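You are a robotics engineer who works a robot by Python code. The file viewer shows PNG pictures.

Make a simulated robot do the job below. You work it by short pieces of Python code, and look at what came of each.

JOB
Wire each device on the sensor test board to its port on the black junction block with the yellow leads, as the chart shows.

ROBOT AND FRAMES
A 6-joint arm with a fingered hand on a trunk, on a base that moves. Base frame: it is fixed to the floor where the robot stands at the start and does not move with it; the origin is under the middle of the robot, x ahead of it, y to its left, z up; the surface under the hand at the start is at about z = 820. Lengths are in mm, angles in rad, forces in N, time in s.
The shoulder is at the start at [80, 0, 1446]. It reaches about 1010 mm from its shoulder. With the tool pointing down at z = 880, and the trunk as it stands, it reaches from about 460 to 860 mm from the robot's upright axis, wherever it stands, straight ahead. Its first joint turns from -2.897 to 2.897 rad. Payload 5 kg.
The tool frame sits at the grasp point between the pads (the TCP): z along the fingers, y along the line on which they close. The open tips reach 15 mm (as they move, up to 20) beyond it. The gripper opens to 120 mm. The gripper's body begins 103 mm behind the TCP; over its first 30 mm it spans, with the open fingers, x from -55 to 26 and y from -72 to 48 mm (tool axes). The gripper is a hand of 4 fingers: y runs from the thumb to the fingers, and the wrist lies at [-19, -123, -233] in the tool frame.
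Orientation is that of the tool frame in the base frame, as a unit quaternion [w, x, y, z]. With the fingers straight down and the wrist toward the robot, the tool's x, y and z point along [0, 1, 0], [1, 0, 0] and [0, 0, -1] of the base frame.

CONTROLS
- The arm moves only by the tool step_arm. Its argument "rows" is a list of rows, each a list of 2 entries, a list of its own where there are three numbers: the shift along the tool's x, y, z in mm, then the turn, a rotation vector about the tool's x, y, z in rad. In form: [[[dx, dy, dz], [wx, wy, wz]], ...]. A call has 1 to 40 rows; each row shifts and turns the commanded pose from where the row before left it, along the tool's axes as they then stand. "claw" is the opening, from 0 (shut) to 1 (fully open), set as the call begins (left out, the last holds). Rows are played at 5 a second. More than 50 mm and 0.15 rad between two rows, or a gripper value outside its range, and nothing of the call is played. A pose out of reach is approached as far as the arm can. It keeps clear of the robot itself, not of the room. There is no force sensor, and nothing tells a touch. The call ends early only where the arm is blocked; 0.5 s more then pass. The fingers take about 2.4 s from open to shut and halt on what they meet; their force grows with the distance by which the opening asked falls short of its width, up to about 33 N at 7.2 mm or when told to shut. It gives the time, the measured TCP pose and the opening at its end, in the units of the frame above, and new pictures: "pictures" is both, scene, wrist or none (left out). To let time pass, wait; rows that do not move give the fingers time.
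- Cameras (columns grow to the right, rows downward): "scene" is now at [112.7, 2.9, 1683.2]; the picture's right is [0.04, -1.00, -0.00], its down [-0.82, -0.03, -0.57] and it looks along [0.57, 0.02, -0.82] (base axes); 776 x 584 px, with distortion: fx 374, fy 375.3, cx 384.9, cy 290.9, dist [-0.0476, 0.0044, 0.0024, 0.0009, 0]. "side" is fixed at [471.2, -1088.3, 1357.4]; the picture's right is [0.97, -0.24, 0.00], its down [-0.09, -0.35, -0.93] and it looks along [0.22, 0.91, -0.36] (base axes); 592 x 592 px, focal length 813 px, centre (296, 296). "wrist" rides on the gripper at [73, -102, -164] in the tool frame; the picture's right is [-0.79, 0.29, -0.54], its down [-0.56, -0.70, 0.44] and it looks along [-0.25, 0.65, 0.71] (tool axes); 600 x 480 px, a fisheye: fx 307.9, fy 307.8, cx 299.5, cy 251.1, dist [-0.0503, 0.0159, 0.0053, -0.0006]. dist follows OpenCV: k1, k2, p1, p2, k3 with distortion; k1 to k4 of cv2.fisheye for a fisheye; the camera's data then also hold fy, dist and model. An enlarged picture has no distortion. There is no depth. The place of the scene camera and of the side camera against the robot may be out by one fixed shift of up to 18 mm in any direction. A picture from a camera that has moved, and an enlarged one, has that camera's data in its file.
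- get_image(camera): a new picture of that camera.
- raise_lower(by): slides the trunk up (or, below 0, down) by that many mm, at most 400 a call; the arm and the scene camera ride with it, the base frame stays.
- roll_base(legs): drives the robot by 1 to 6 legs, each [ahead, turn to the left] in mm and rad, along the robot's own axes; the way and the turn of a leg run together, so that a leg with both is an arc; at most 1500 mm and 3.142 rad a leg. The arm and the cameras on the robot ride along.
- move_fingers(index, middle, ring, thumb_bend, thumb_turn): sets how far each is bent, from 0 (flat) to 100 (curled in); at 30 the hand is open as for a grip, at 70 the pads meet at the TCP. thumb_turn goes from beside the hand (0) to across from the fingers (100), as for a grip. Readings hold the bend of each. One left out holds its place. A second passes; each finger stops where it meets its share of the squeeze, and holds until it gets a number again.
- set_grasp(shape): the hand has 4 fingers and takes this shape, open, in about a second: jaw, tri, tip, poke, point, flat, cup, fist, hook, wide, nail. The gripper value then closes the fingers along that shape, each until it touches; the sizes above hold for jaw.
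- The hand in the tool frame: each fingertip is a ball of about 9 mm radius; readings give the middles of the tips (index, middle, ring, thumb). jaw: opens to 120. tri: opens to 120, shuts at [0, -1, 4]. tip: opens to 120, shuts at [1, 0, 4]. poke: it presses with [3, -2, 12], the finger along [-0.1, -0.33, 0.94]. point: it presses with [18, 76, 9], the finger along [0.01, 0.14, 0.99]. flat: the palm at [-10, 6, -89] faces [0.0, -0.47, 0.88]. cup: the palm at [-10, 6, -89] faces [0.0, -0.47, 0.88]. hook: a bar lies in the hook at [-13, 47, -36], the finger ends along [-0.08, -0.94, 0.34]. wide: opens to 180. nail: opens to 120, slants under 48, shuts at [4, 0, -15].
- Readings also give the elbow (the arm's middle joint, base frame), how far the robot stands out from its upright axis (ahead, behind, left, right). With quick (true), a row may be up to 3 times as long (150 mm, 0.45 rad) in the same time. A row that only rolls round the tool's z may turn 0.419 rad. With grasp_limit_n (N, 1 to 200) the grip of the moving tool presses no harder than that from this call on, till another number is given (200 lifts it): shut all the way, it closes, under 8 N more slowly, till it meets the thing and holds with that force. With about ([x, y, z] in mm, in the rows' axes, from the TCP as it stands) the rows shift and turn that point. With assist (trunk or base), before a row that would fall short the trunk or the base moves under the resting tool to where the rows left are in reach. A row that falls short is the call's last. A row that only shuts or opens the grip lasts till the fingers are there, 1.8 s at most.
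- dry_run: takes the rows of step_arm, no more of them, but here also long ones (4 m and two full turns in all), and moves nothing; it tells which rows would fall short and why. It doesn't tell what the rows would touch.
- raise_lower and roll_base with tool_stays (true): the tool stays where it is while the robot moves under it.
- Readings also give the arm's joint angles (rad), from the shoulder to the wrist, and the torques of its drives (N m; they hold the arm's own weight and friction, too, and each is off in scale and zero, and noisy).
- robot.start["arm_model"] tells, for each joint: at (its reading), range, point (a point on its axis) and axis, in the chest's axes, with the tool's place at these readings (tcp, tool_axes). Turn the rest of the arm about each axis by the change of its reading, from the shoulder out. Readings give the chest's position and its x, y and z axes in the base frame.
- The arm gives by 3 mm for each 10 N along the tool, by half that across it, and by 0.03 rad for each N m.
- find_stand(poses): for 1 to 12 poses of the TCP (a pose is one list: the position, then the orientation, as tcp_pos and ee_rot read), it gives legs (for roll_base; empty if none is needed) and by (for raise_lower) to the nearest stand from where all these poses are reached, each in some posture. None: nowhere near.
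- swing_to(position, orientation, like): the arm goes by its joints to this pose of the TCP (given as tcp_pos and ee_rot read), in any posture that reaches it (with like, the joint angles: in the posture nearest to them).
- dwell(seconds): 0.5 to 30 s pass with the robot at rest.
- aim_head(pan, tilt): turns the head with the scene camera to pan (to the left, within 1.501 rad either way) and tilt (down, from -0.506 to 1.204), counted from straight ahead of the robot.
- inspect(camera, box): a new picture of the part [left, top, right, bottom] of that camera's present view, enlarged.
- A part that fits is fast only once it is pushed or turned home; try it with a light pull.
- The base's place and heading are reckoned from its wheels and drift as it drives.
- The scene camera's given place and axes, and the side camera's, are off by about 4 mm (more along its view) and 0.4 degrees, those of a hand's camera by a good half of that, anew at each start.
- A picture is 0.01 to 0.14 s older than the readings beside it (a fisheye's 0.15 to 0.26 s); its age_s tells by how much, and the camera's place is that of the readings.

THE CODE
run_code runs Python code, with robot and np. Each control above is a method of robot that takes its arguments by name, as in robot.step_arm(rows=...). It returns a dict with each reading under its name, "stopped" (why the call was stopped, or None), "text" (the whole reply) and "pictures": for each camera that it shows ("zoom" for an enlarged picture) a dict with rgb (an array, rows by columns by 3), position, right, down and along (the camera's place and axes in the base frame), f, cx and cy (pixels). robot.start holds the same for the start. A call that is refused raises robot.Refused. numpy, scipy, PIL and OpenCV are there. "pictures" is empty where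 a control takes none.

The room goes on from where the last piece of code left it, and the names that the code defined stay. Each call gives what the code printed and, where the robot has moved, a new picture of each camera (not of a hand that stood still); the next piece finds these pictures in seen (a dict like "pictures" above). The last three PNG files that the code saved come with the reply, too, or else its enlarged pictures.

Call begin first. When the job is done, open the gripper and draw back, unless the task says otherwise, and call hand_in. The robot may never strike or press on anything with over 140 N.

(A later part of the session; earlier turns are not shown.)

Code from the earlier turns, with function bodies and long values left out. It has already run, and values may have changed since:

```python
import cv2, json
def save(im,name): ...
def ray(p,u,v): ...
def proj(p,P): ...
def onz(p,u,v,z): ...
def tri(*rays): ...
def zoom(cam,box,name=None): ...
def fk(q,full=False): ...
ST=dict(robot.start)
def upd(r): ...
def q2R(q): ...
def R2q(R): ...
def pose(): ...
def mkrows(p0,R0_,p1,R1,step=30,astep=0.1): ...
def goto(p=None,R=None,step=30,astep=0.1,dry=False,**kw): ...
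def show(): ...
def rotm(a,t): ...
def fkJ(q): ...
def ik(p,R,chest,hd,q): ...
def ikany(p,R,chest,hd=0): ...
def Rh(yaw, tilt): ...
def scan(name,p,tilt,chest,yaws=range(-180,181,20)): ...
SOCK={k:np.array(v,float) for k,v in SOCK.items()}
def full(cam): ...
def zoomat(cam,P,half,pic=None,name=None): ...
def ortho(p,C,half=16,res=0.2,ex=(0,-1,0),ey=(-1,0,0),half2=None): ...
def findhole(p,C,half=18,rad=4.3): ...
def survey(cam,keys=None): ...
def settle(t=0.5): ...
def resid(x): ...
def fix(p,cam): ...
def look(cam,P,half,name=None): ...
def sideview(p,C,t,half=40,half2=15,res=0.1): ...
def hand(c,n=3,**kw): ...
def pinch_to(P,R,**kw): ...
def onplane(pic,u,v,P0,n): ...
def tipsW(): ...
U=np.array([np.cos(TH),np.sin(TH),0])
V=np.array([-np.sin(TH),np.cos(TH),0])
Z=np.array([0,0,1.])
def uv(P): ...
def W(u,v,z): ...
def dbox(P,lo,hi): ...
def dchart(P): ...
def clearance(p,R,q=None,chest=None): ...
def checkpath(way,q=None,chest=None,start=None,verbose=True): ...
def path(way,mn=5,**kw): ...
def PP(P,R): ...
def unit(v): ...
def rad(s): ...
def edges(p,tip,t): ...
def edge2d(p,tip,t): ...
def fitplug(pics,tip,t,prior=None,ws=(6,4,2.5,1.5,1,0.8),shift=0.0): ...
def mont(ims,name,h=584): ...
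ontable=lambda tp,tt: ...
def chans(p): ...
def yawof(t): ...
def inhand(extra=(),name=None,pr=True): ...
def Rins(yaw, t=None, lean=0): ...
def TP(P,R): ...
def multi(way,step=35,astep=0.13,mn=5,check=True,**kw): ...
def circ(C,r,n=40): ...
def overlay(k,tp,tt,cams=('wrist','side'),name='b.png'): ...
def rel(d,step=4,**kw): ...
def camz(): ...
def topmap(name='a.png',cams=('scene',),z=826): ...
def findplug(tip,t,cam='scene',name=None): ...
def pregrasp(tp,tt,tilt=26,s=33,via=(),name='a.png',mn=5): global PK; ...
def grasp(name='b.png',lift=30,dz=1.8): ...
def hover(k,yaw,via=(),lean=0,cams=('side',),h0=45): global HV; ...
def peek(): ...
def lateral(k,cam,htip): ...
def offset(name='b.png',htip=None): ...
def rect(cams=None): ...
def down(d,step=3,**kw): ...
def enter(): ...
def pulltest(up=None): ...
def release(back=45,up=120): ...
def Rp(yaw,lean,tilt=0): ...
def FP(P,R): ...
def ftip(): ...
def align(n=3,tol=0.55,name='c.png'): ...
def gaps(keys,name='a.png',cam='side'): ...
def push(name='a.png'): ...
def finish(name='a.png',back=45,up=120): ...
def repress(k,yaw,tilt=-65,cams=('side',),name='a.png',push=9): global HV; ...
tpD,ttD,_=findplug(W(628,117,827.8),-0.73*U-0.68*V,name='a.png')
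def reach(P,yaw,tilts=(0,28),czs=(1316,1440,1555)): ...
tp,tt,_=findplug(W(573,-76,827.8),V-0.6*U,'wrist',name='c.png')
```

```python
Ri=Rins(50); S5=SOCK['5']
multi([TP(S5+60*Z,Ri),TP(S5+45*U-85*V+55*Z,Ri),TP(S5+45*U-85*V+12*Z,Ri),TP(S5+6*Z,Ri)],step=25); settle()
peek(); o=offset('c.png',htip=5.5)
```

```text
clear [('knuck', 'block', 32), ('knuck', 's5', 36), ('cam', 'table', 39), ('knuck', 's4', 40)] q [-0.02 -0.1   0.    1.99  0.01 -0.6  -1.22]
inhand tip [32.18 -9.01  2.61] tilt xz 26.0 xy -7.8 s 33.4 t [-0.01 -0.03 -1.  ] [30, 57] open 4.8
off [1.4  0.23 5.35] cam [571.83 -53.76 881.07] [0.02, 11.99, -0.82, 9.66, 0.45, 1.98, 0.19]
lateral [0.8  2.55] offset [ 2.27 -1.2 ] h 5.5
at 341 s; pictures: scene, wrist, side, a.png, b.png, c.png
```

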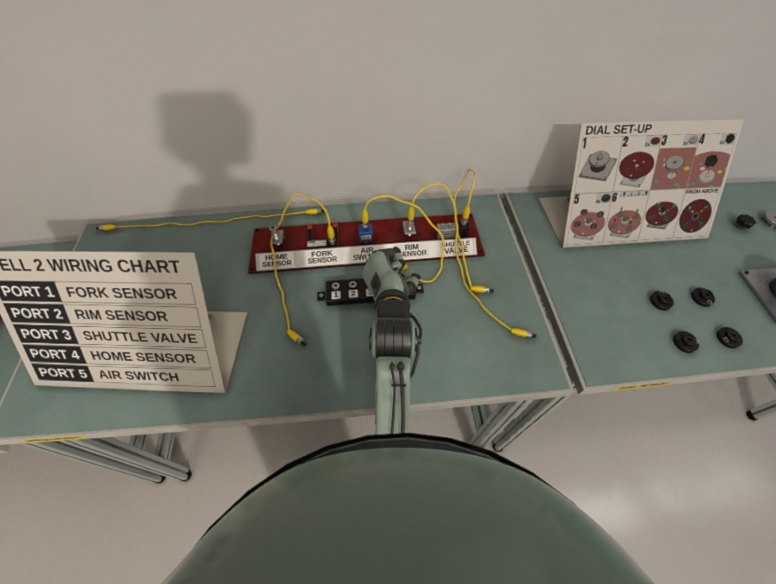

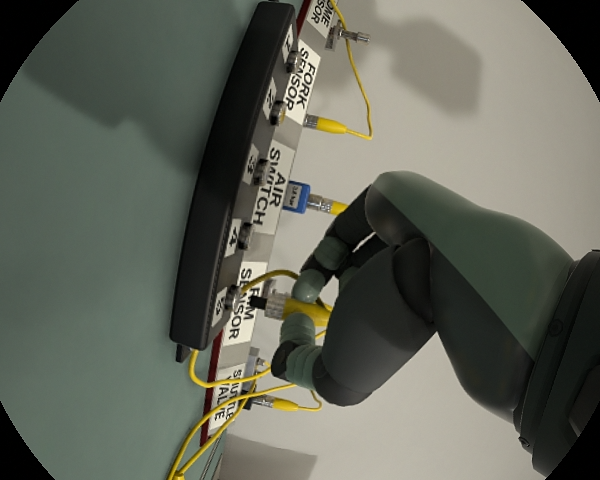

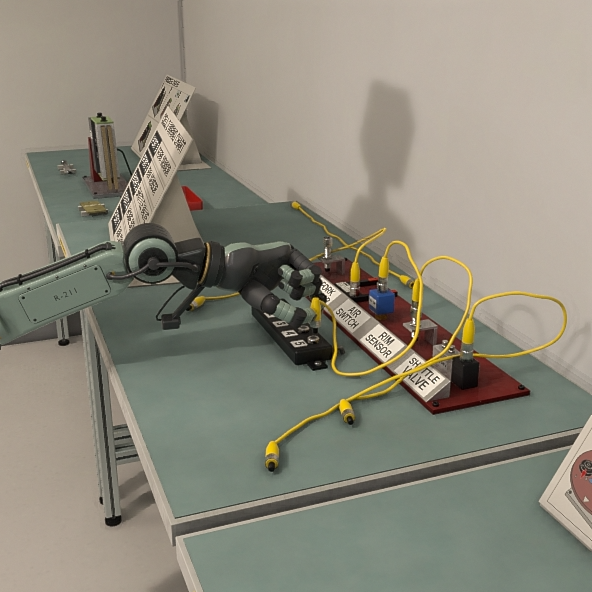

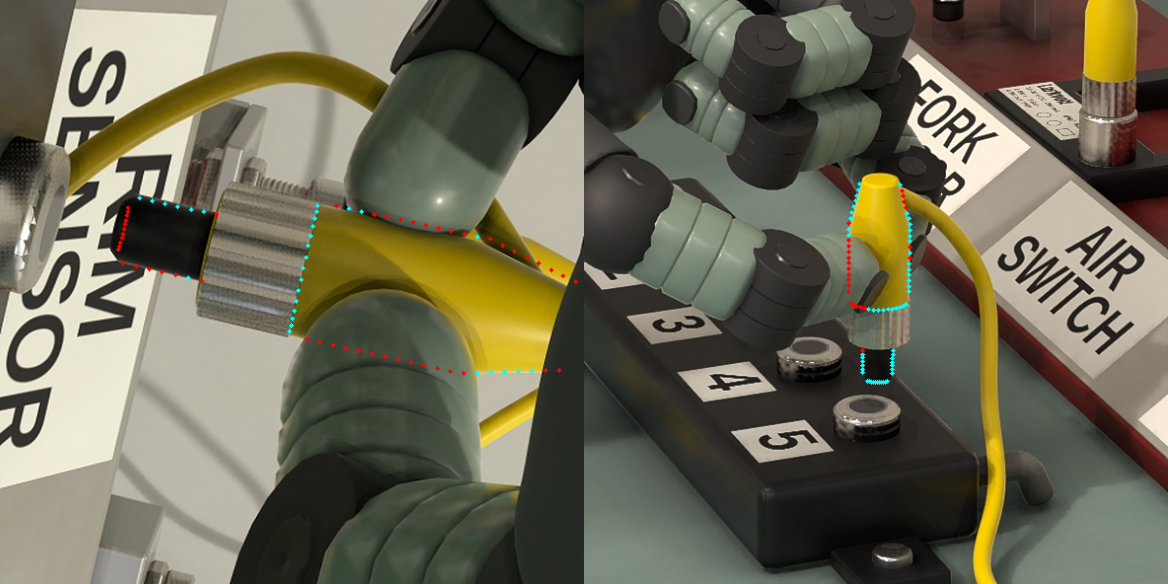

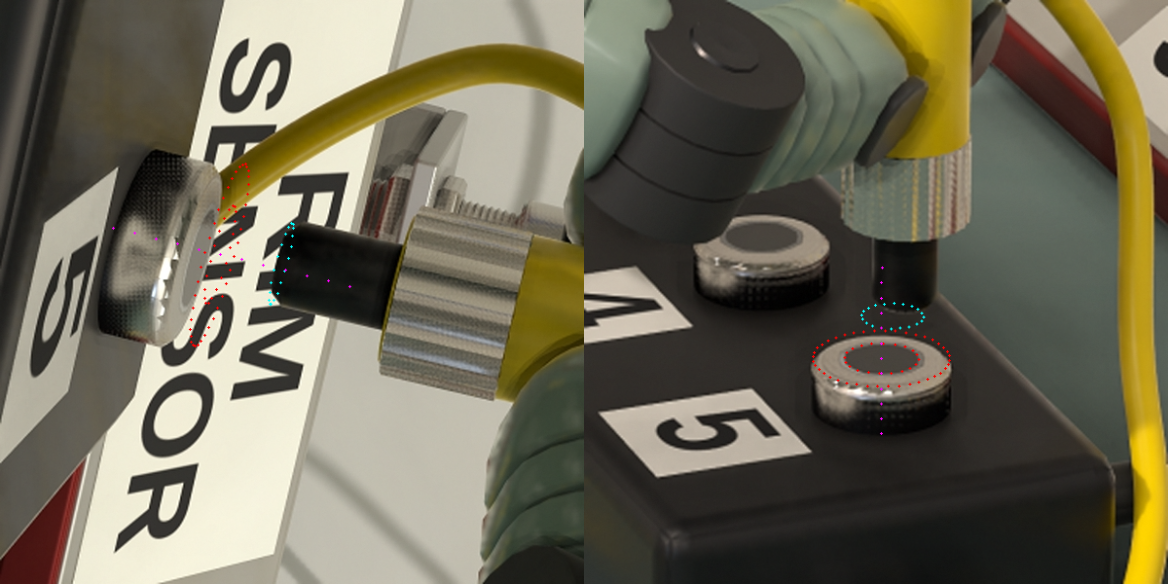

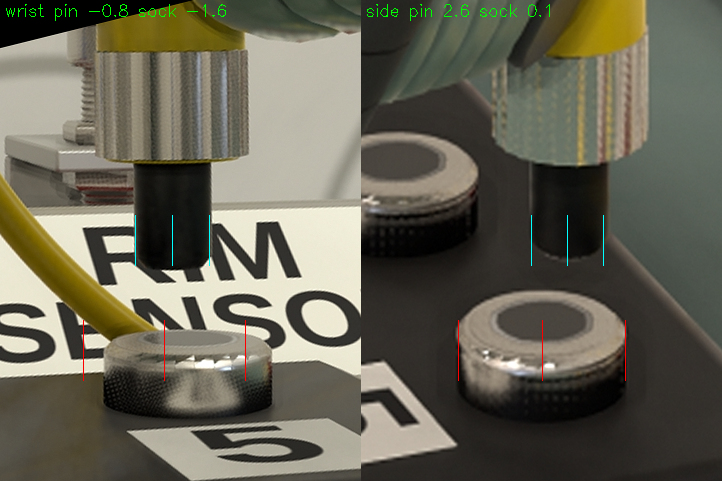

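```python
def lateral(k,cam,htip):
    z=look(cam,SOCK[k]+[0,0,6],{'wrist':40,'side':24,'scene':25}[cam]); d=SOCK[k]-z['position']; d[2]=0; d=unit(d); r=np.cross(d,Z)
    im,_=ortho(z,SOCK[k]+[0,0,8],18,0.1,r,-Z,24); im=im.copy()
    f=np.log(cv2.GaussianBlur(im.astype(np.float32),(0,0),1.0,sigmaY=3)+12)
    def band(h0,h1): return f[int((32-h1)*10):int((32-h0)*10)]
    def pair(sl,sr,w0,w1,cm=4):
        best=(-1e9,0,0)
        for w in range(int(w0*10),int(w1*10)+1):
            i=np.arange(int(180-cm*10-w/2),int(180+cm*10-w/2)); s=np.sqrt(sl[i]*sr[i+w]); j=s.argmax()
            if s[j]>best[0]: best=(s[j],(i[j]+w/2)/10-18,w/10)
        return best
    sm=lambda g: np.mean(np.clip(g,0,None)**0.4,axis=0)**2.5
    g=np.gradient(band(htip+1.5,htip+8).mean(2),axis=1); _,pc,pw=pair(sm(-g),sm(g),7.2,8.0,4.5)
    if cam=='wrist':
        g=sm(np.linalg.norm(np.gradient(band(-7,-2),axis=1),axis=2)); _,sc,sw=pair(g,g,16.4,17.1,2.8)
    else:
        P,s,_=findhole(z,SOCK[k],12); sc=(P-SOCK[k])@r; sw=16.7
        if s<0.45 or abs(sc)>1.2: sc=0.0
    for c,w,h0,h1,col in[(pc,pw,htip,htip+5,(0,255,255)),(sc,sw,-6,0,(255,0,0))]:
        for x in(c-w/2,c+w/2,c): cv2.line(im,(int(round((x+18)*10)),int((32-h1)*10)),(int(round((x+18)*10)),int((32-h0)*10)),col,1)
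    cv2.putText(im,f'{cam} pin {pc:.1f} sock {sc:.1f}',(4,16),0,0.55,(0,255,0),1)
    return r,pc-sc,im
o=offset('a.png',htip=5.5)
rel(-o-3.5*Z); settle(); o=offset('b.png',htip=2.5)
```

```text
lateral [-1.45  2.75] offset [3.03 0.91] h 5.5
lateral [0.2  0.25] offset [ 0.19 -0.23] h 2.5
at 342 s; pictures: scene, wrist, side, a.png, b.png
```

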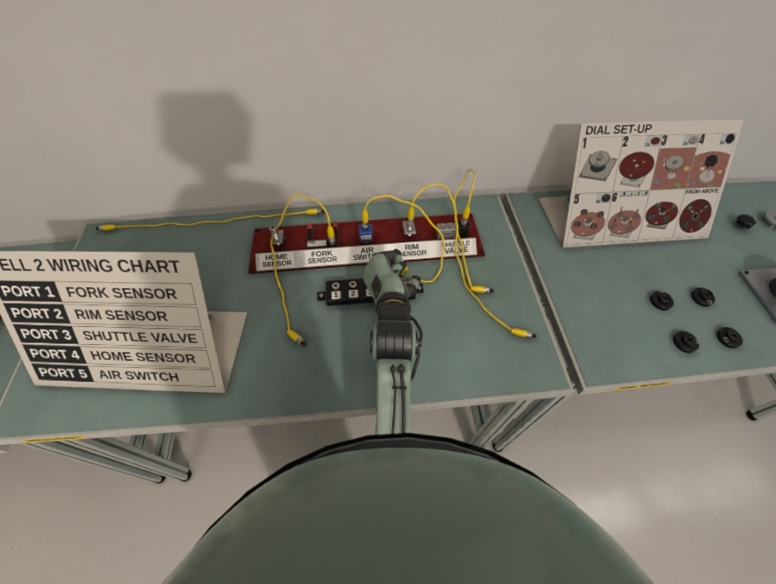

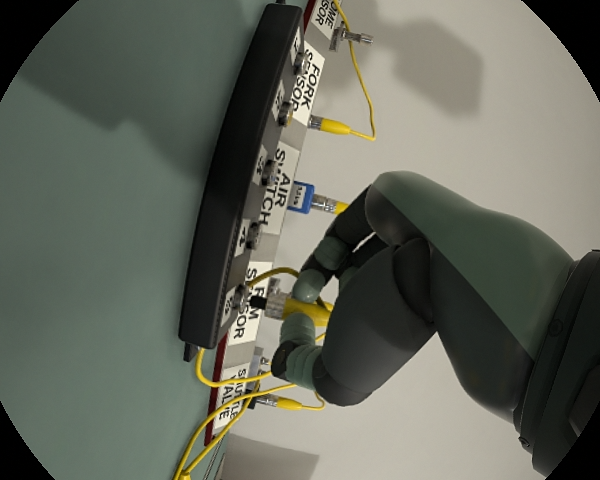

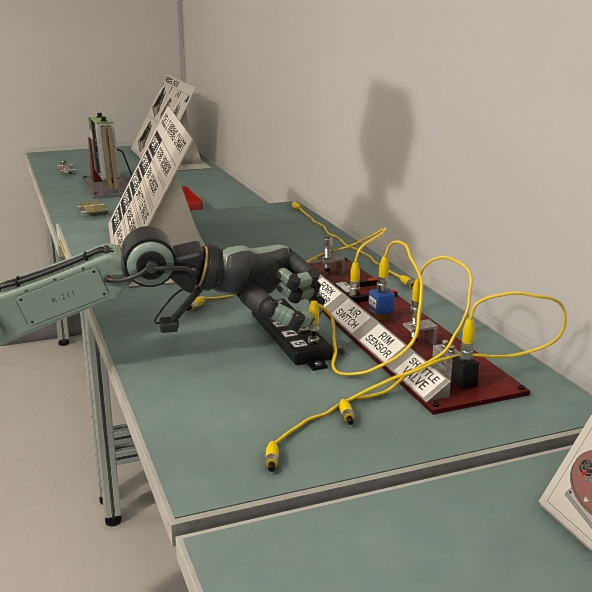

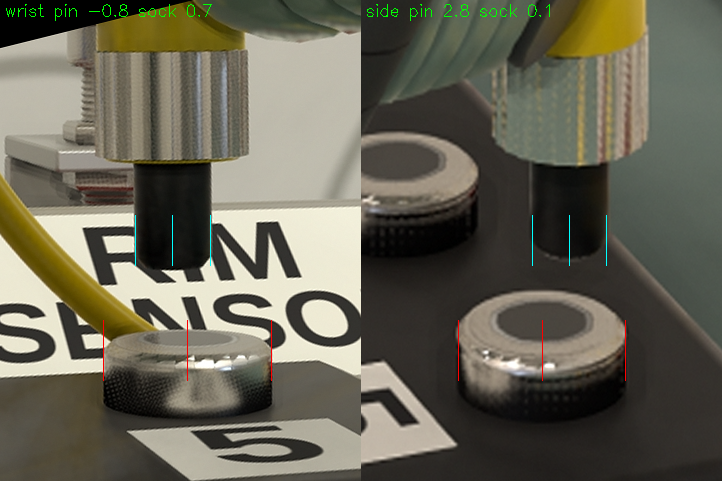

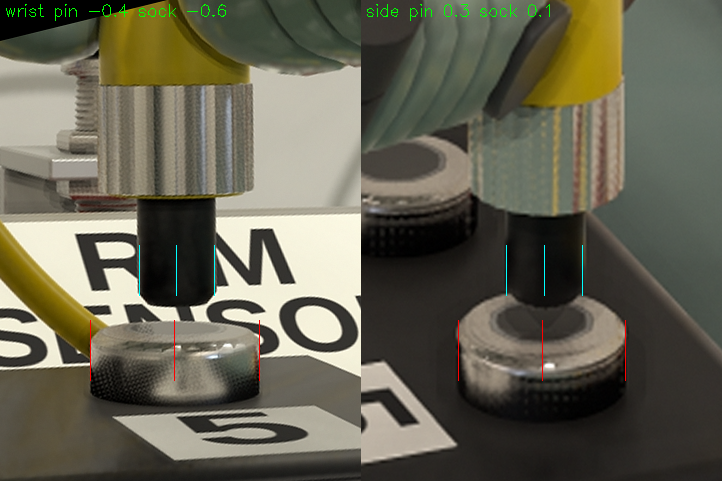

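```python
HV['h']=3.0; push()
```

```text
tq0 11.77 10.21
cmd 8 moved [-0.9  0.7 -6.7] tq 9.74 8.68 camz 870
cmd 14 moved [  1.    0.5 -10.3] tq 8.36 6.68 camz 866
cmd 18 moved [  1.6  -0.1 -11.6] tq 4.94 3.35 camz 864
cmd 22 moved [ -0.1   0.7 -15.2] tq 5.64 4.43 camz 861
at 347 s; pictures: scene, wrist, side, a.png
```

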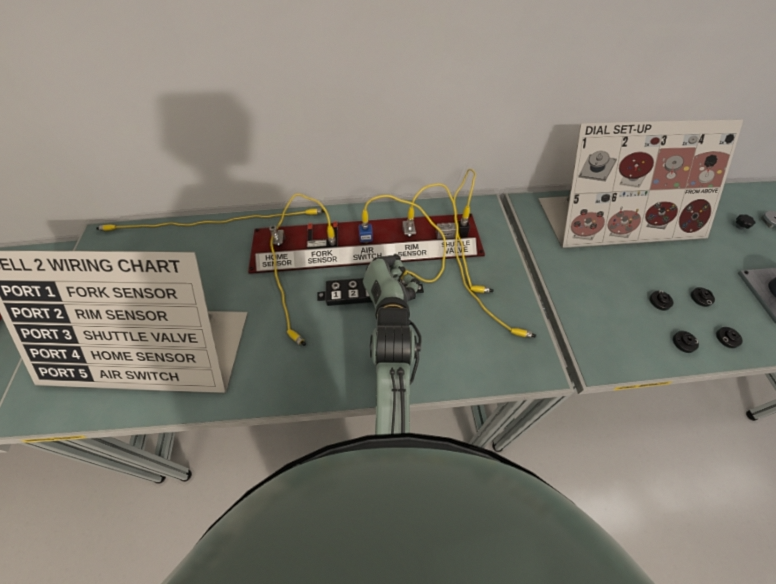

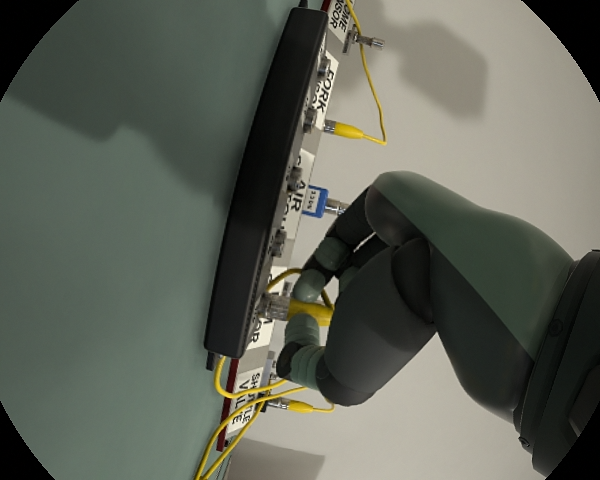

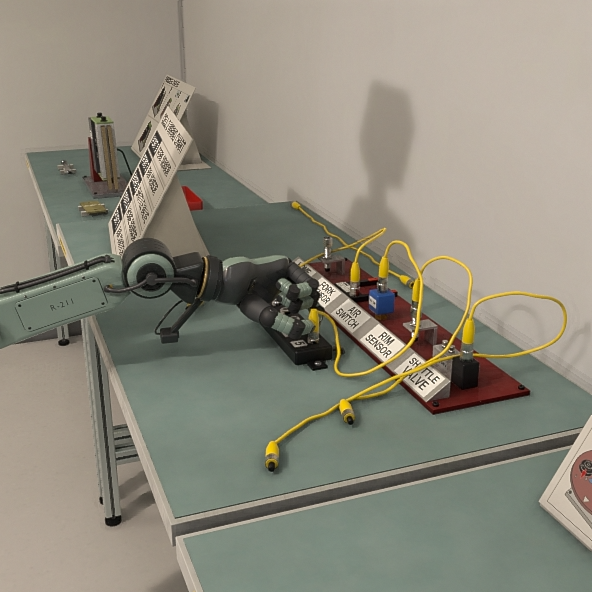

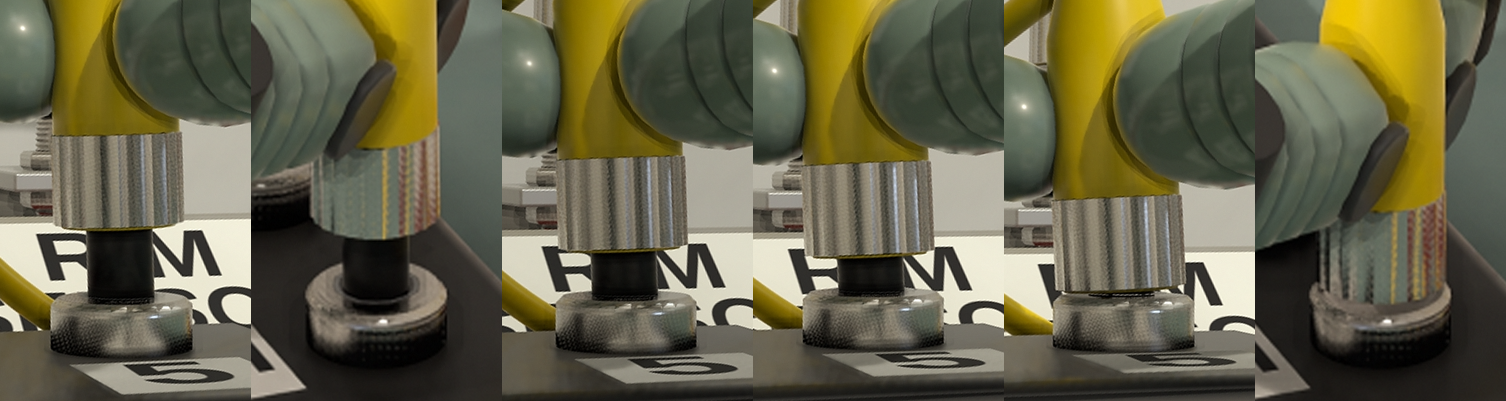

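```python
p,R=pose(); d=SOCK['5']-camz(); d[2]=0; rel(1.0*np.cross(unit(d),Z))
finish(up=110); gaps(['5','fork','air','rim','shut'],'b.png')
```

```text
cmd 24 moved [  0.5   0.4 -16.7] tq 4.5 3.16 camz 859
cmd 14 moved [  0.4  -1.3 -14.2] tq 12.92 11.69 camz 863
cmd 22 moved [  0.4  -1.4 -15.6] tq 5.45 3.92 camz 861
clear [('knuck', 's5', 53), ('knuck', 's3', 63), ('knuck', 's4', 66), ('knuck', 'block', 66)] q [-0.16 -0.12  0.    2.38 -0.15 -0.99 -1.08]
5 depth 10.9 [44]; fork depth 10.7 [53]; air depth 10.5 [42]; rim depth 10.9 [41]; shut depth 10.7 [47];
at 358 s; pictures: scene, wrist, side, a.png, b.png
```

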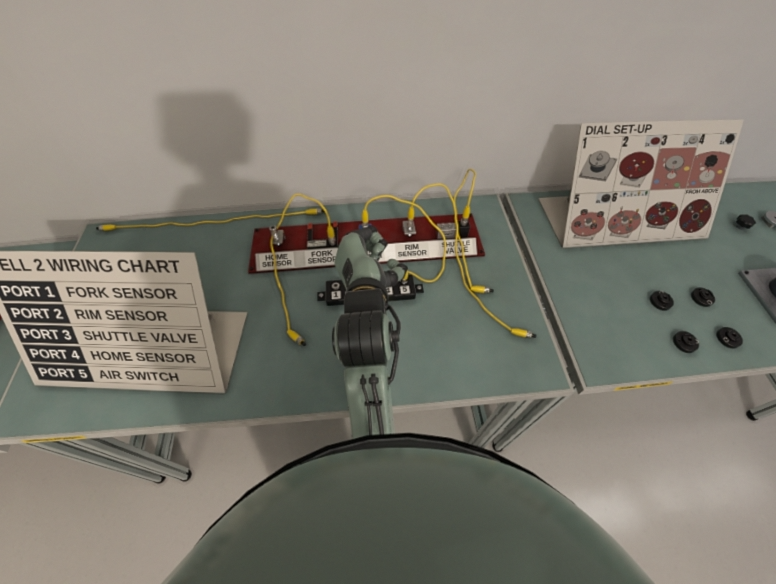

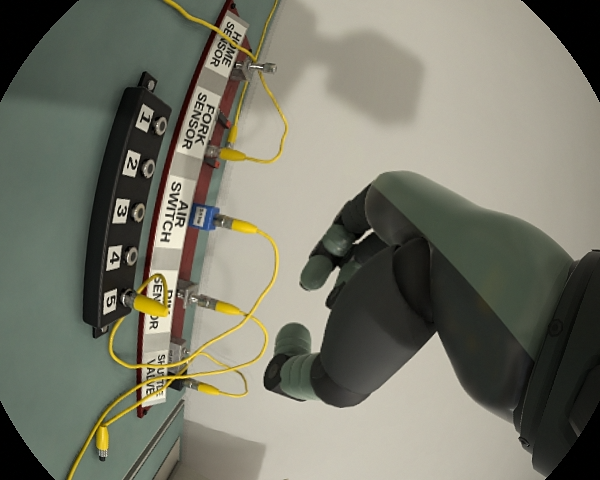

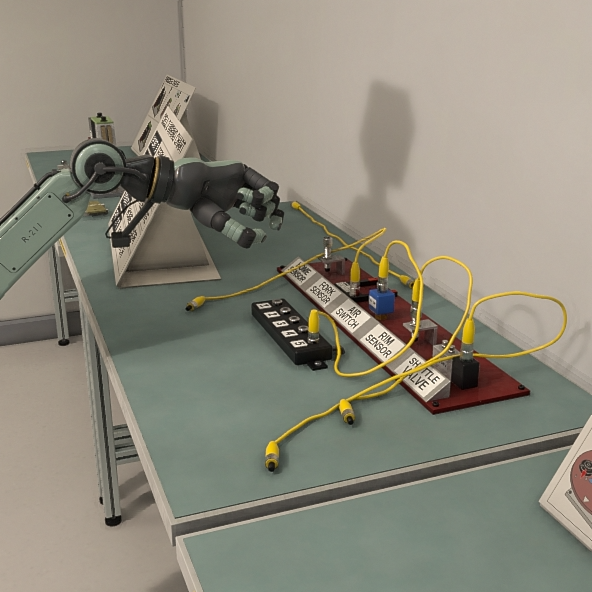

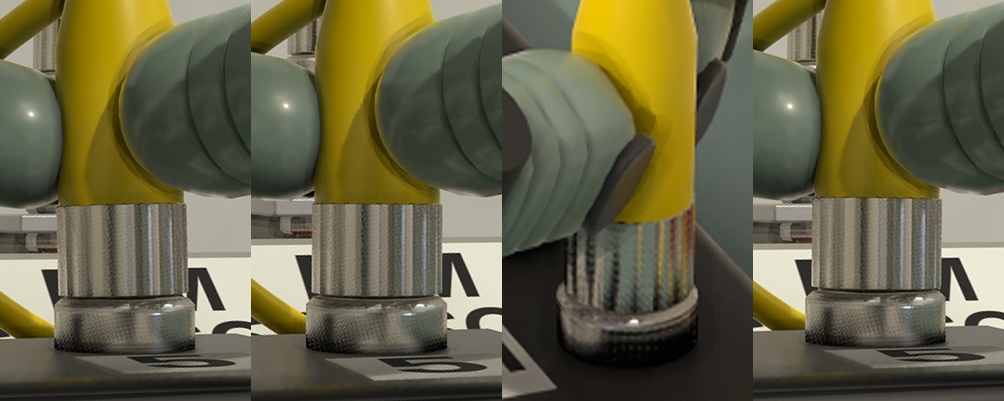

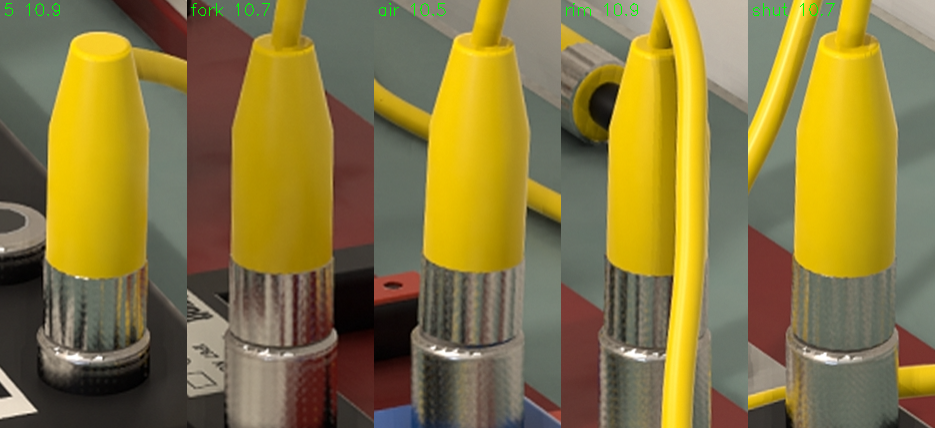

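```python
upd(robot.raise_lower(by=215)); show()
tpD,ttD,_=findplug(tpD,ttD)
yD=yawof(ttD)+180; GD=tpD-32*ttD; print(yD)
way=[PP(W(680,60,1050),Rh(0,0)),PP(GD+90*Z,Rh(yD,0)),PP(GD+16*Z,Rh(yD,0)),PP(W(760,170,1060),Rp(-10,5)),PP(W(930,200,1220),Rp(5,25)),PP(W(930,90,1240),Rp(5,25)),PP(W(740,100,1130),Rp(-10,15)),
 PP(W(640,60,960),Rh(-70,0)),PP(W(585,0,880),Rh(-130,0)),PP(W(585,0,832),Rh(-130,0))]
checkpath(way)
```

```text
t 360.9 tcp [ 723.9   17.3 1216.8] z [ 0.72 -0.54 -0.43] y [0.64 0.76 0.1 ] open 29.7 bend [71.0, 93.0, 95.0, 48.0, 100.0] 
 q [-0.161, -0.12, 0.0, 2.381, -0.154, -0.984, -1.079] tips [[3.9, 24.4, -13.8], [-10.6, -3.1, -56.2], [-32.7, -7.6, -65.7], [3.1, -25.2, -15.6]] 
 base [131.2, 1.8, -0.004] chest [131.4, -0.0, 1545.4] elbow [199.8, -2.8, 1138.8]
plug scene tip uv [627.75 117.37 827.8 ] yaw -217.8 [79]
-37.7745072724735
IK FAIL toward [577.83  74.56 864.  ] 0.4 [-0.57  0.16  0.    1.53 -0.6  -1.98  1.94]
at 361 s; pictures: scene, wrist, side, 932_zoom.png
```

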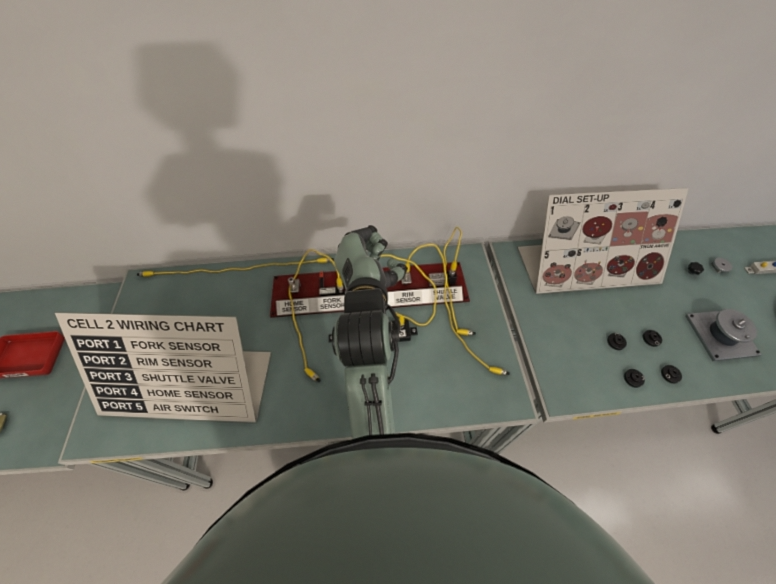

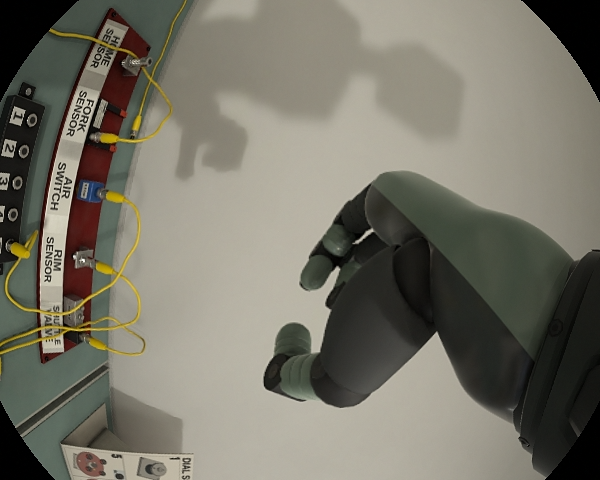

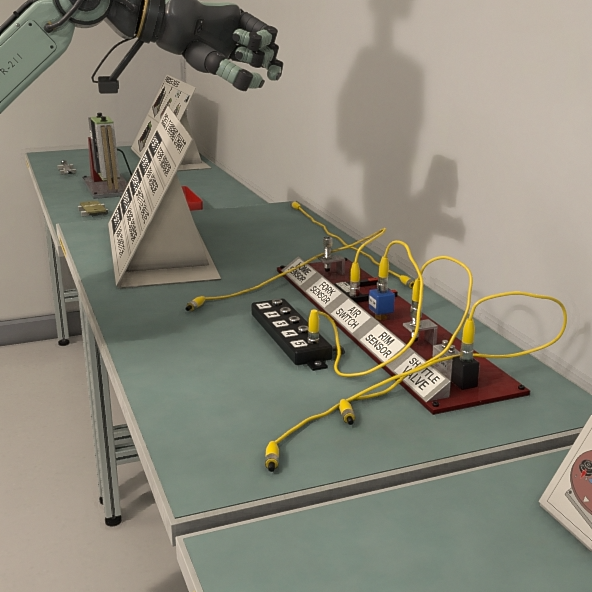

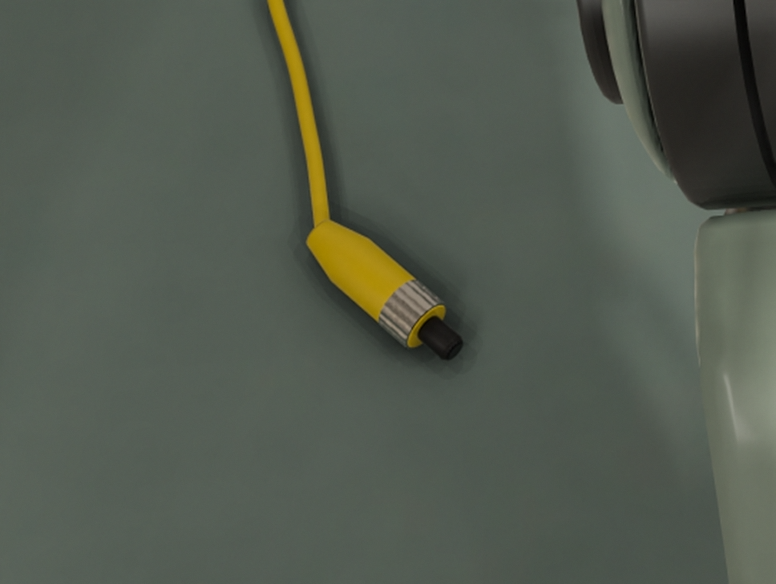

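```python
def grab(tp,tt,yaw,tilt=0,via=(),name='a.png',h=70):
    Rg=Rh(yaw,tilt); G=tp-32*tt
    multi(list(via)+[PP(G+h*Z,Rg),PP(G+20*Z,Rg)],claw=0.22); settle()
    tp,tt,ims=findplug(tp,tt,'wrist'); G=tp-32*tt+2*Rg[:,1]
    pinch_to(G+7*Z,Rg,step=5); settle(); pinch_to(G+1.8*Z,Rg,step=3); settle()
    hand(0.0,n=3,grasp_limit_n=6); a,b=tipsW(); print('tips z %.1f %.1f'%(a[2],b[2]),ST['opening'])
    rel([0,0,24],step=8,claw=0.0,grasp_limit_n=14); print(ST['opening'])
    mont(ims+[look('wrist',tipsW()[0],60)['rgb']],name,400)
    if ST['opening']<3: raise RuntimeError('missed')
way2=way[:7]+[PP(W(610,30,880),Rh(-60,0)),PP(W(590,-10,850),Rh(-130,0)),PP(W(590,-10,832),Rh(-130,0))]
if checkpath(way2)>-5:
    grab(tpD,ttD,yD,via=[way[0]])
    multi(way[3:6],step=30); settle()
```

```text
clear [('cam', 'chart', -14), ('knuck', 'table', 4), ('camarm', 'chart', 24), ('palm', 'table', 41)] q [-0.38  0.27  0.    1.07 -0.31 -1.91  2.63]
at 361 s; pictures: none, as the robot has not moved
```

```python
lift=[PP(W(670,110,890),Rh(5,0)),PP(W(790,150,1060),Rp(25,5)),PP(W(930,200,1220),Rp(15,25)),PP(W(930,90,1240),Rp(15,25))]
back=[PP(W(740,90,1120),Rp(10,15)),PP(W(630,30,920),Rh(-10,0)),PP(W(600,0,865),Rh(-70,0)),PP(W(590,-10,850),Rh(-130,0)),PP(W(590,-10,832),Rh(-130,0))]
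if checkpath([way[0],PP(GD+70*Z,Rh(yD,0)),PP(GD+20*Z,Rh(yD,0))]+lift+back[:-1])>12:
    grab(tpD,ttD,yD,via=[way[0]])
    multi(lift,step=30); settle()
```

```text
clear [('cam', 'chart', -12), ('knuck', 'table', 20), ('camarm', 'chart', 26), ('knuck', 'block', 40)] q [-0.38  0.26  0.    1.15 -0.32 -1.97  2.61]
at 361 s; pictures: none, as the robot has not moved
```

```python
q=np.array([0,0,0,1.8,0,-1.5,0])
for p_,R_ in [way[0],PP(GD+70*Z,Rh(yD,0)),PP(GD+20*Z,Rh(yD,0)),PP(GD+2*Z,Rh(yD,0)),PP(GD+2*Z,Rh(yD,20)),PP(GD+40*Z,Rh(yD,20))]+lift+back:
    q,o=clearance(p_,R_,q); print(uv(p_).round(),'cam',(p_+R_@np.array([76,-106,-170.])).round(),[(a,b,round(d)) for d,a,b in o[:2]])
```

```text
[ 680.   57. 1034.] cam [ 561.  216. 1204.] [('palm', 'chart', 181), ('knuck', 'chart', 185)]
[648. 138. 882.] cam [ 589.  342. 1052.] [('cam', 'chart', 13), ('camarm', 'chart', 51)]
[648. 138. 832.] cam [ 589.  342. 1002.] [('cam', 'chart', -12), ('knuck', 'table', 20)]
[648. 138. 814.] cam [589. 342. 984.] [('cam', 'chart', -21), ('knuck', 'table', 2)]
[652. 142. 814.] cam [554. 297. 999.] [('knuck', 'table', 2), ('cam', 'chart', 35)]
[652. 142. 852.] cam [ 554.  297. 1037.] [('knuck', 'table', 40), ('cam', 'chart', 49)]
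[670. 107. 874.] cam [ 539.  255. 1044.] [('knuck', 'block', 51), ('knuck', 'table', 62)]
[ 792.  147. 1044.] cam [ 627.  262. 1204.] [('palm', 'chart', 117), ('knuck', 'chart', 120)]
[ 937.  197. 1205.] cam [ 724.  342. 1315.] [('knuck', 'wall', 100), ('palm', 'wall', 128)]
[ 937.   87. 1225.] cam [ 737.  233. 1335.] [('knuck', 'wall', 100), ('palm', 'wall', 128)]
[ 744.   87. 1105.] cam [ 571.  227. 1241.] [('knuck', 'chart', 159), ('palm', 'chart', 167)]
[629.  27. 904.] cam [ 530.  197. 1074.] [('knuck', 'block', 82), ('knuck', 'table', 92)]
[597.  -1. 849.] cam [ 627.  199. 1019.] [('knuck', 'table', 37), ('palm', 'table', 74)]
[588.  -7. 834.] cam [ 710.   98. 1004.] [('knuck', 'table', 22), ('palm', 'table', 59)]
[588.  -7. 816.] cam [710.  98. 986.] [('knuck', 'table', 4), ('palm', 'table', 41)]
at 361 s; pictures: none, as the robot has not moved
```

```python
TL=22
lift=[PP(W(670,110,890),Rh(5,TL)),PP(W(790,150,1060),Rp(20,10,10)),PP(W(930,200,1220),Rp(15,25)),PP(W(930,90,1240),Rp(15,25))]
back=[PP(W(740,90,1120),Rp(10,15)),PP(W(630,30,920),Rh(-10,TL)),PP(W(600,0,865),Rh(-70,TL)),PP(W(590,-10,850),Rh(-130,TL)),PP(W(590,-10,832),Rh(-130,TL))]
if checkpath([way[0],PP(GD+70*Z,Rh(yD,TL)),PP(GD+20*Z,Rh(yD,TL))]+lift+back[:-1])>12:
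    grab(tpD,ttD,yD,TL,via=[way[0]])
    multi(lift,step=30); settle()
```

```text
clear [('knuck', 'table', 19), ('knuck', 'block', 38), ('cam', 'chart', 47), ('palm', 'table', 53)] q [-0.54  0.19  0.    1.17 -0.53 -1.88  2.91]
clear [('knuck', 'table', 19), ('knuck', 'block', 46), ('cam', 'chart', 47), ('palm', 'table', 53)] q [-0.7  -0.08  0.    1.48 -0.67 -1.    1.74]
plug wrist tip uv [628.17 118.72 827.79] yaw -218.0 [41]
tips z 829.9 831.0 8.9
7.5
clear [('knuck', 'table', 30), ('knuck', 'block', 39), ('knuck', 's1', 57), ('cam', 'chart', 61)] q [-0.25  0.51  0.    1.71  0.01 -1.14 -0.01]
at 378 s; pictures: scene, wrist, side, a.png
```

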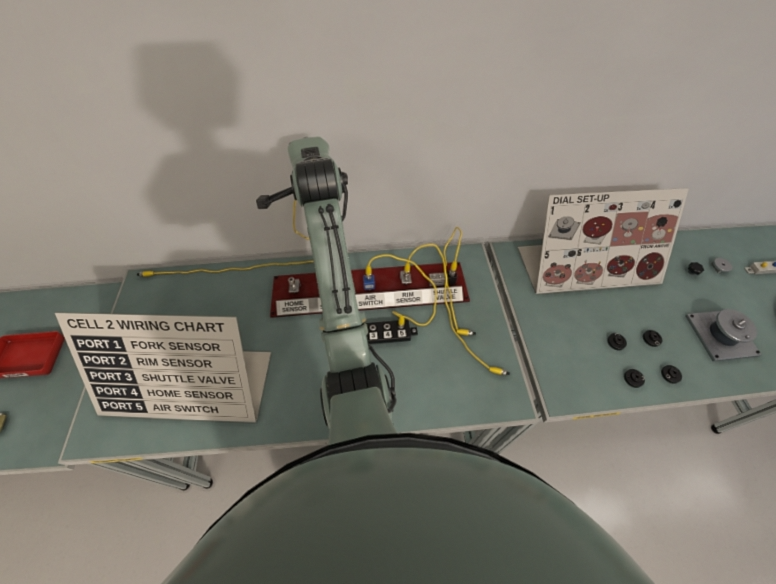

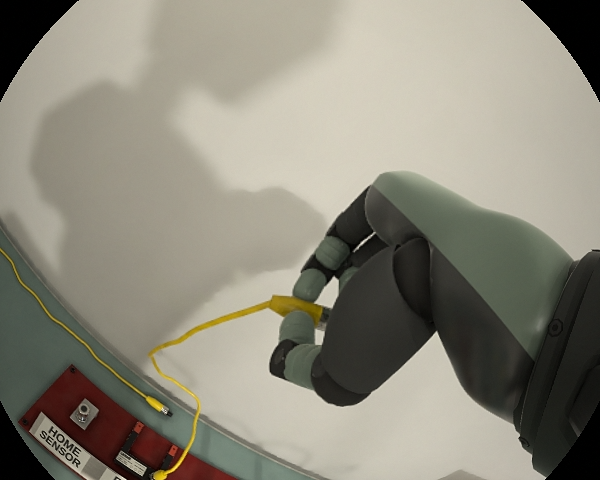

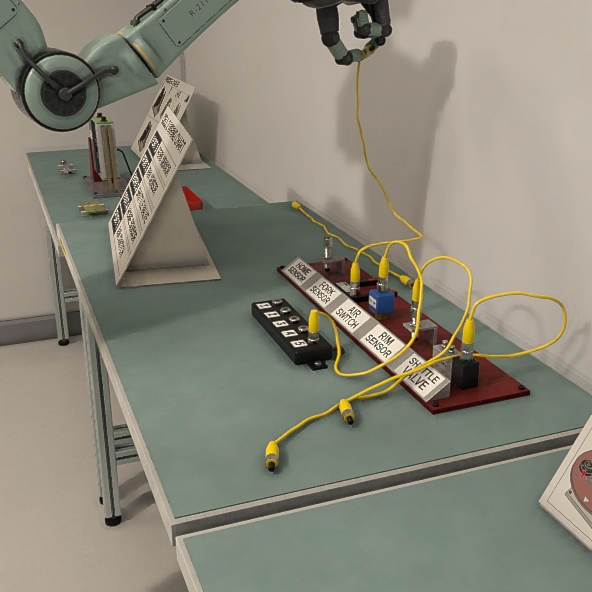

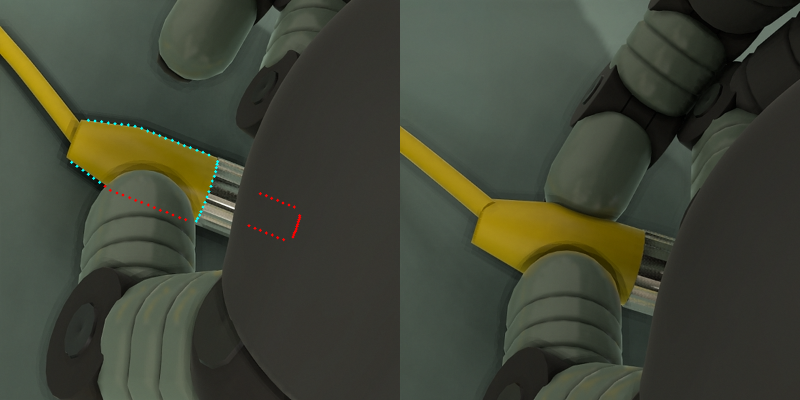

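```python
back=[PP(W(740,110,1130),Rp(15,15)),PP(W(620,120,900),Rh(10,TL)),PP(W(600,60,855),Rh(-30,TL)),PP(W(590,0,850),Rh(-90,TL)),PP(W(590,-20,848),Rh(-135,TL))]
multi(back,step=30); settle(); show()
```

```text
clear [('knuck', 'table', 19), ('palm', 'table', 53), ('knuck', 'block', 69), ('palm', 'chart', 75)] q [-0.5   0.21  0.    1.13 -0.5  -1.89  2.96]
t 382.8 tcp [595.5 163.1 858.3] z [ 0.09  0.37 -0.93] y [ 0.97 -0.23  0.  ] open 6.4 bend [75.0, 100.0, 100.0, 48.0, 100.0] 
 q [-0.353, -0.284, 0.0, 1.74, -0.12, -0.724, 0.775] tips [[4.9, 9.9, -14.6], [-11.1, -2.6, -69.1], [-33.1, -5.7, -77.9], [3.5, -16.8, -16.5]] 
 base [131.2, 1.8, -0.004] chest [131.3, -0.1, 1545.1] elbow [141.0, -28.5, 1143.5]
at 383 s; pictures: scene, wrist, side
```

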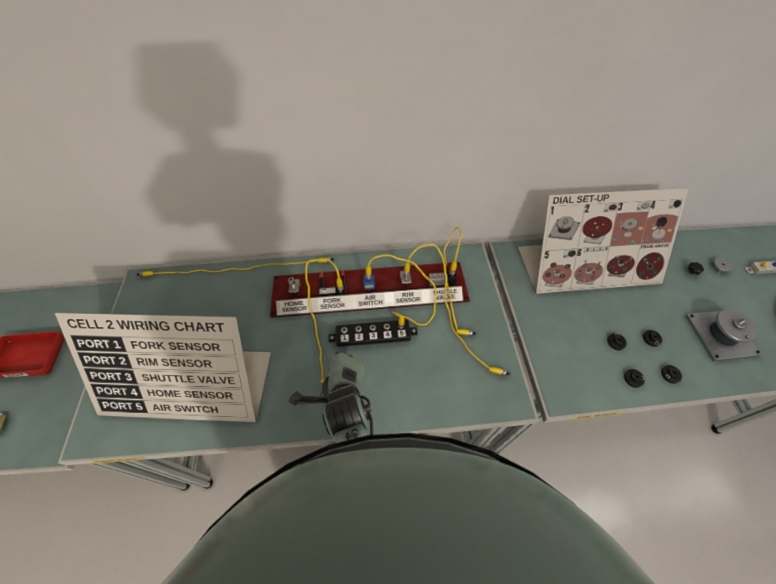

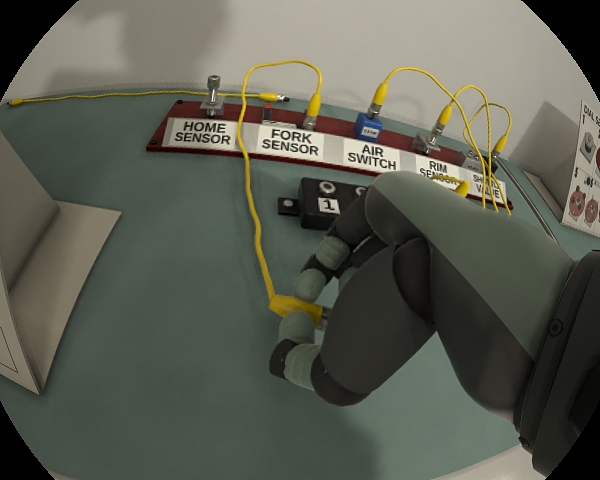

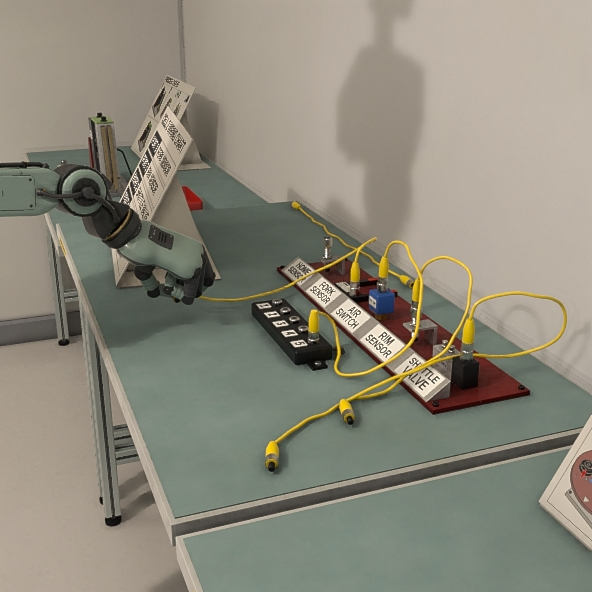

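```python
def dry(way,step=40,astep=0.14):
    p0,Rc=pose(); rows=[]
    for p1,R1 in way:
        p1=np.array(p1,float); rows+=mkrows(p0,Rc,p1,R1,step,astep); p0,Rc=p1,R1
    if len(rows)>40: return dry(way,step*2,astep*2)
    t=robot.dry_run(rows=rows)['text']; return t.split('fingertips at')[0]
print(dry(back[2:]))
back=[PP(W(625,70,862),Rh(-45,TL)),PP(W(610,10,850),Rh(-90,TL)),PP(W(600,-20,848),Rh(-132,TL))]
checkpath(back); print(dry(back))
def multi(way,step=35,astep=0.13,mn=5,check=True,**kw):
    if check:
        c=checkpath(way)
        if c<mn: raise RuntimeError('clearance %.1f'%c)
    p0,Rc=pose(); rows=[]
    for p1,R1 in way:
        p1=np.array(p1,float); rows+=mkrows(p0,Rc,p1,R1,step,astep); p0,Rc=p1,R1
    for i in range(0,len(rows),40):
        r=upd(robot.step_arm(rows=rows[i:i+40],**kw))
        if r.get('stopped'): raise RuntimeError(r['stopped'])
        if 'short' in r['text']: raise RuntimeError(r['text'][:400])
    if np.linalg.norm(pose()[0]-p0)>8: raise RuntimeError('off target: '+r['text'][:400])
```

```text
would fall short: row 1, 2, 3, 4, 5, 6 (row 1: the arm would meet the robot's body; short by 11.0 mm and 0.105 rad; another posture of the arm reaches the last pose; with assist the robot looks for a place from which the rows are in reach)

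clear [('knuck', 'table', 19), ('palm', 'table', 53), ('knuck', 'block', 63), ('palm', 'chart', 71)] q [-0.5   0.22  0.    1.12 -0.53 -1.86  2.92]
every row is in reach
at 383 s; pictures: scene, wrist, side
```

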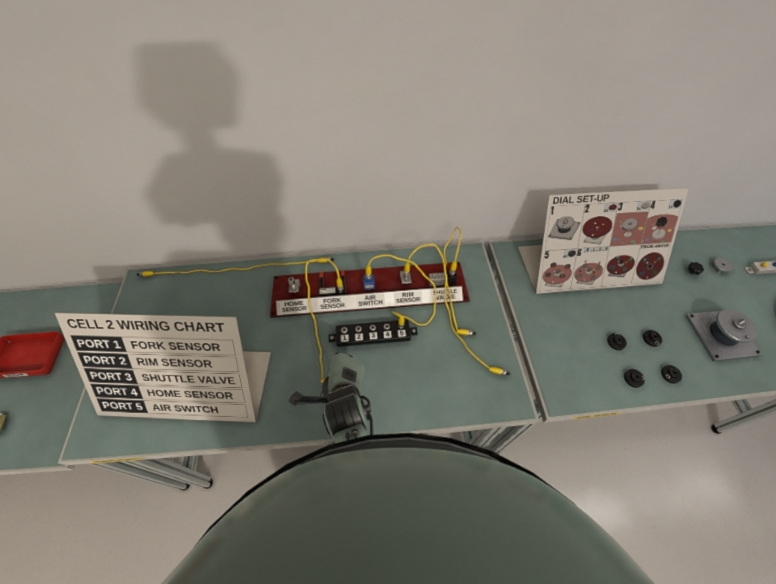

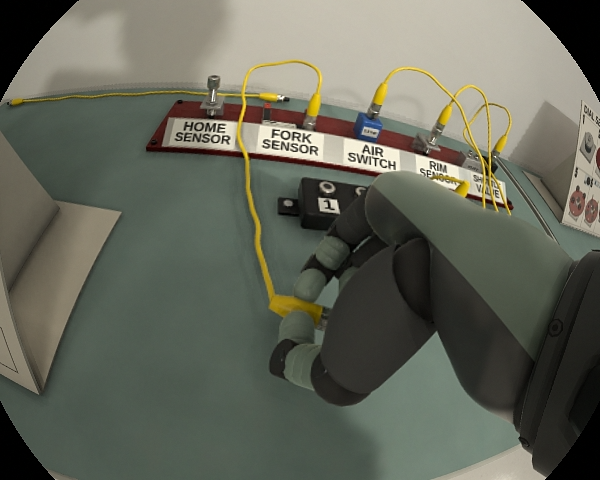

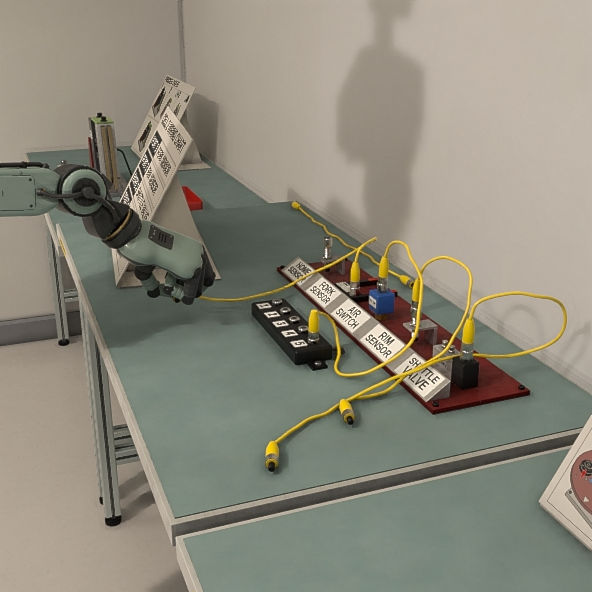

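```python
def putdown(up=50):
    p,R=pose(); a,b=tipsW(); zc=(a[2]+b[2])/2
    rel([0,0,831.0-zc],step=5); settle(); hand(0.22,n=3); rel([0,0,up],step=15)
multi(back,step=25); settle(); putdown(25)
multi([PP(W(620,-20,900),Rh(-70,10)),PP(W(680,-60,960),Rh(10,0))]); settle(); topmap('a.png')
for y in(60,80,100): reach(W(600,60,828),y,(28,))
```

```text
clear [('knuck', 'table', 19), ('palm', 'table', 53), ('knuck', 'block', 63), ('palm', 'chart', 71)] q [-0.5   0.22  0.    1.12 -0.53 -1.86  2.92]
clear [('knuck', 'table', 31), ('palm', 'table', 65), ('knuck', 's5', 70), ('palm', 'chart', 77)] q [ 0.05 -0.06  0.    1.86  0.15 -1.17 -0.24]
yaw 60 tilt 28: | 1316 [ 0.8 -1.9 -0.6] | 1440 [ 0.8 -1.7 -0.9] | 1555 [ 0.8 -1.4 -1.2]
yaw 80 tilt 28: | 1316  | 1440 [ 0.7 -1.8 -1.2] | 1555 [ 0.7 -1.5 -1.4]
yaw 100 tilt 28: | 1316  | 1440 [ 0.6 -2.  -1.4] | 1555
at 397 s; pictures: scene, wrist, side, a.png
```

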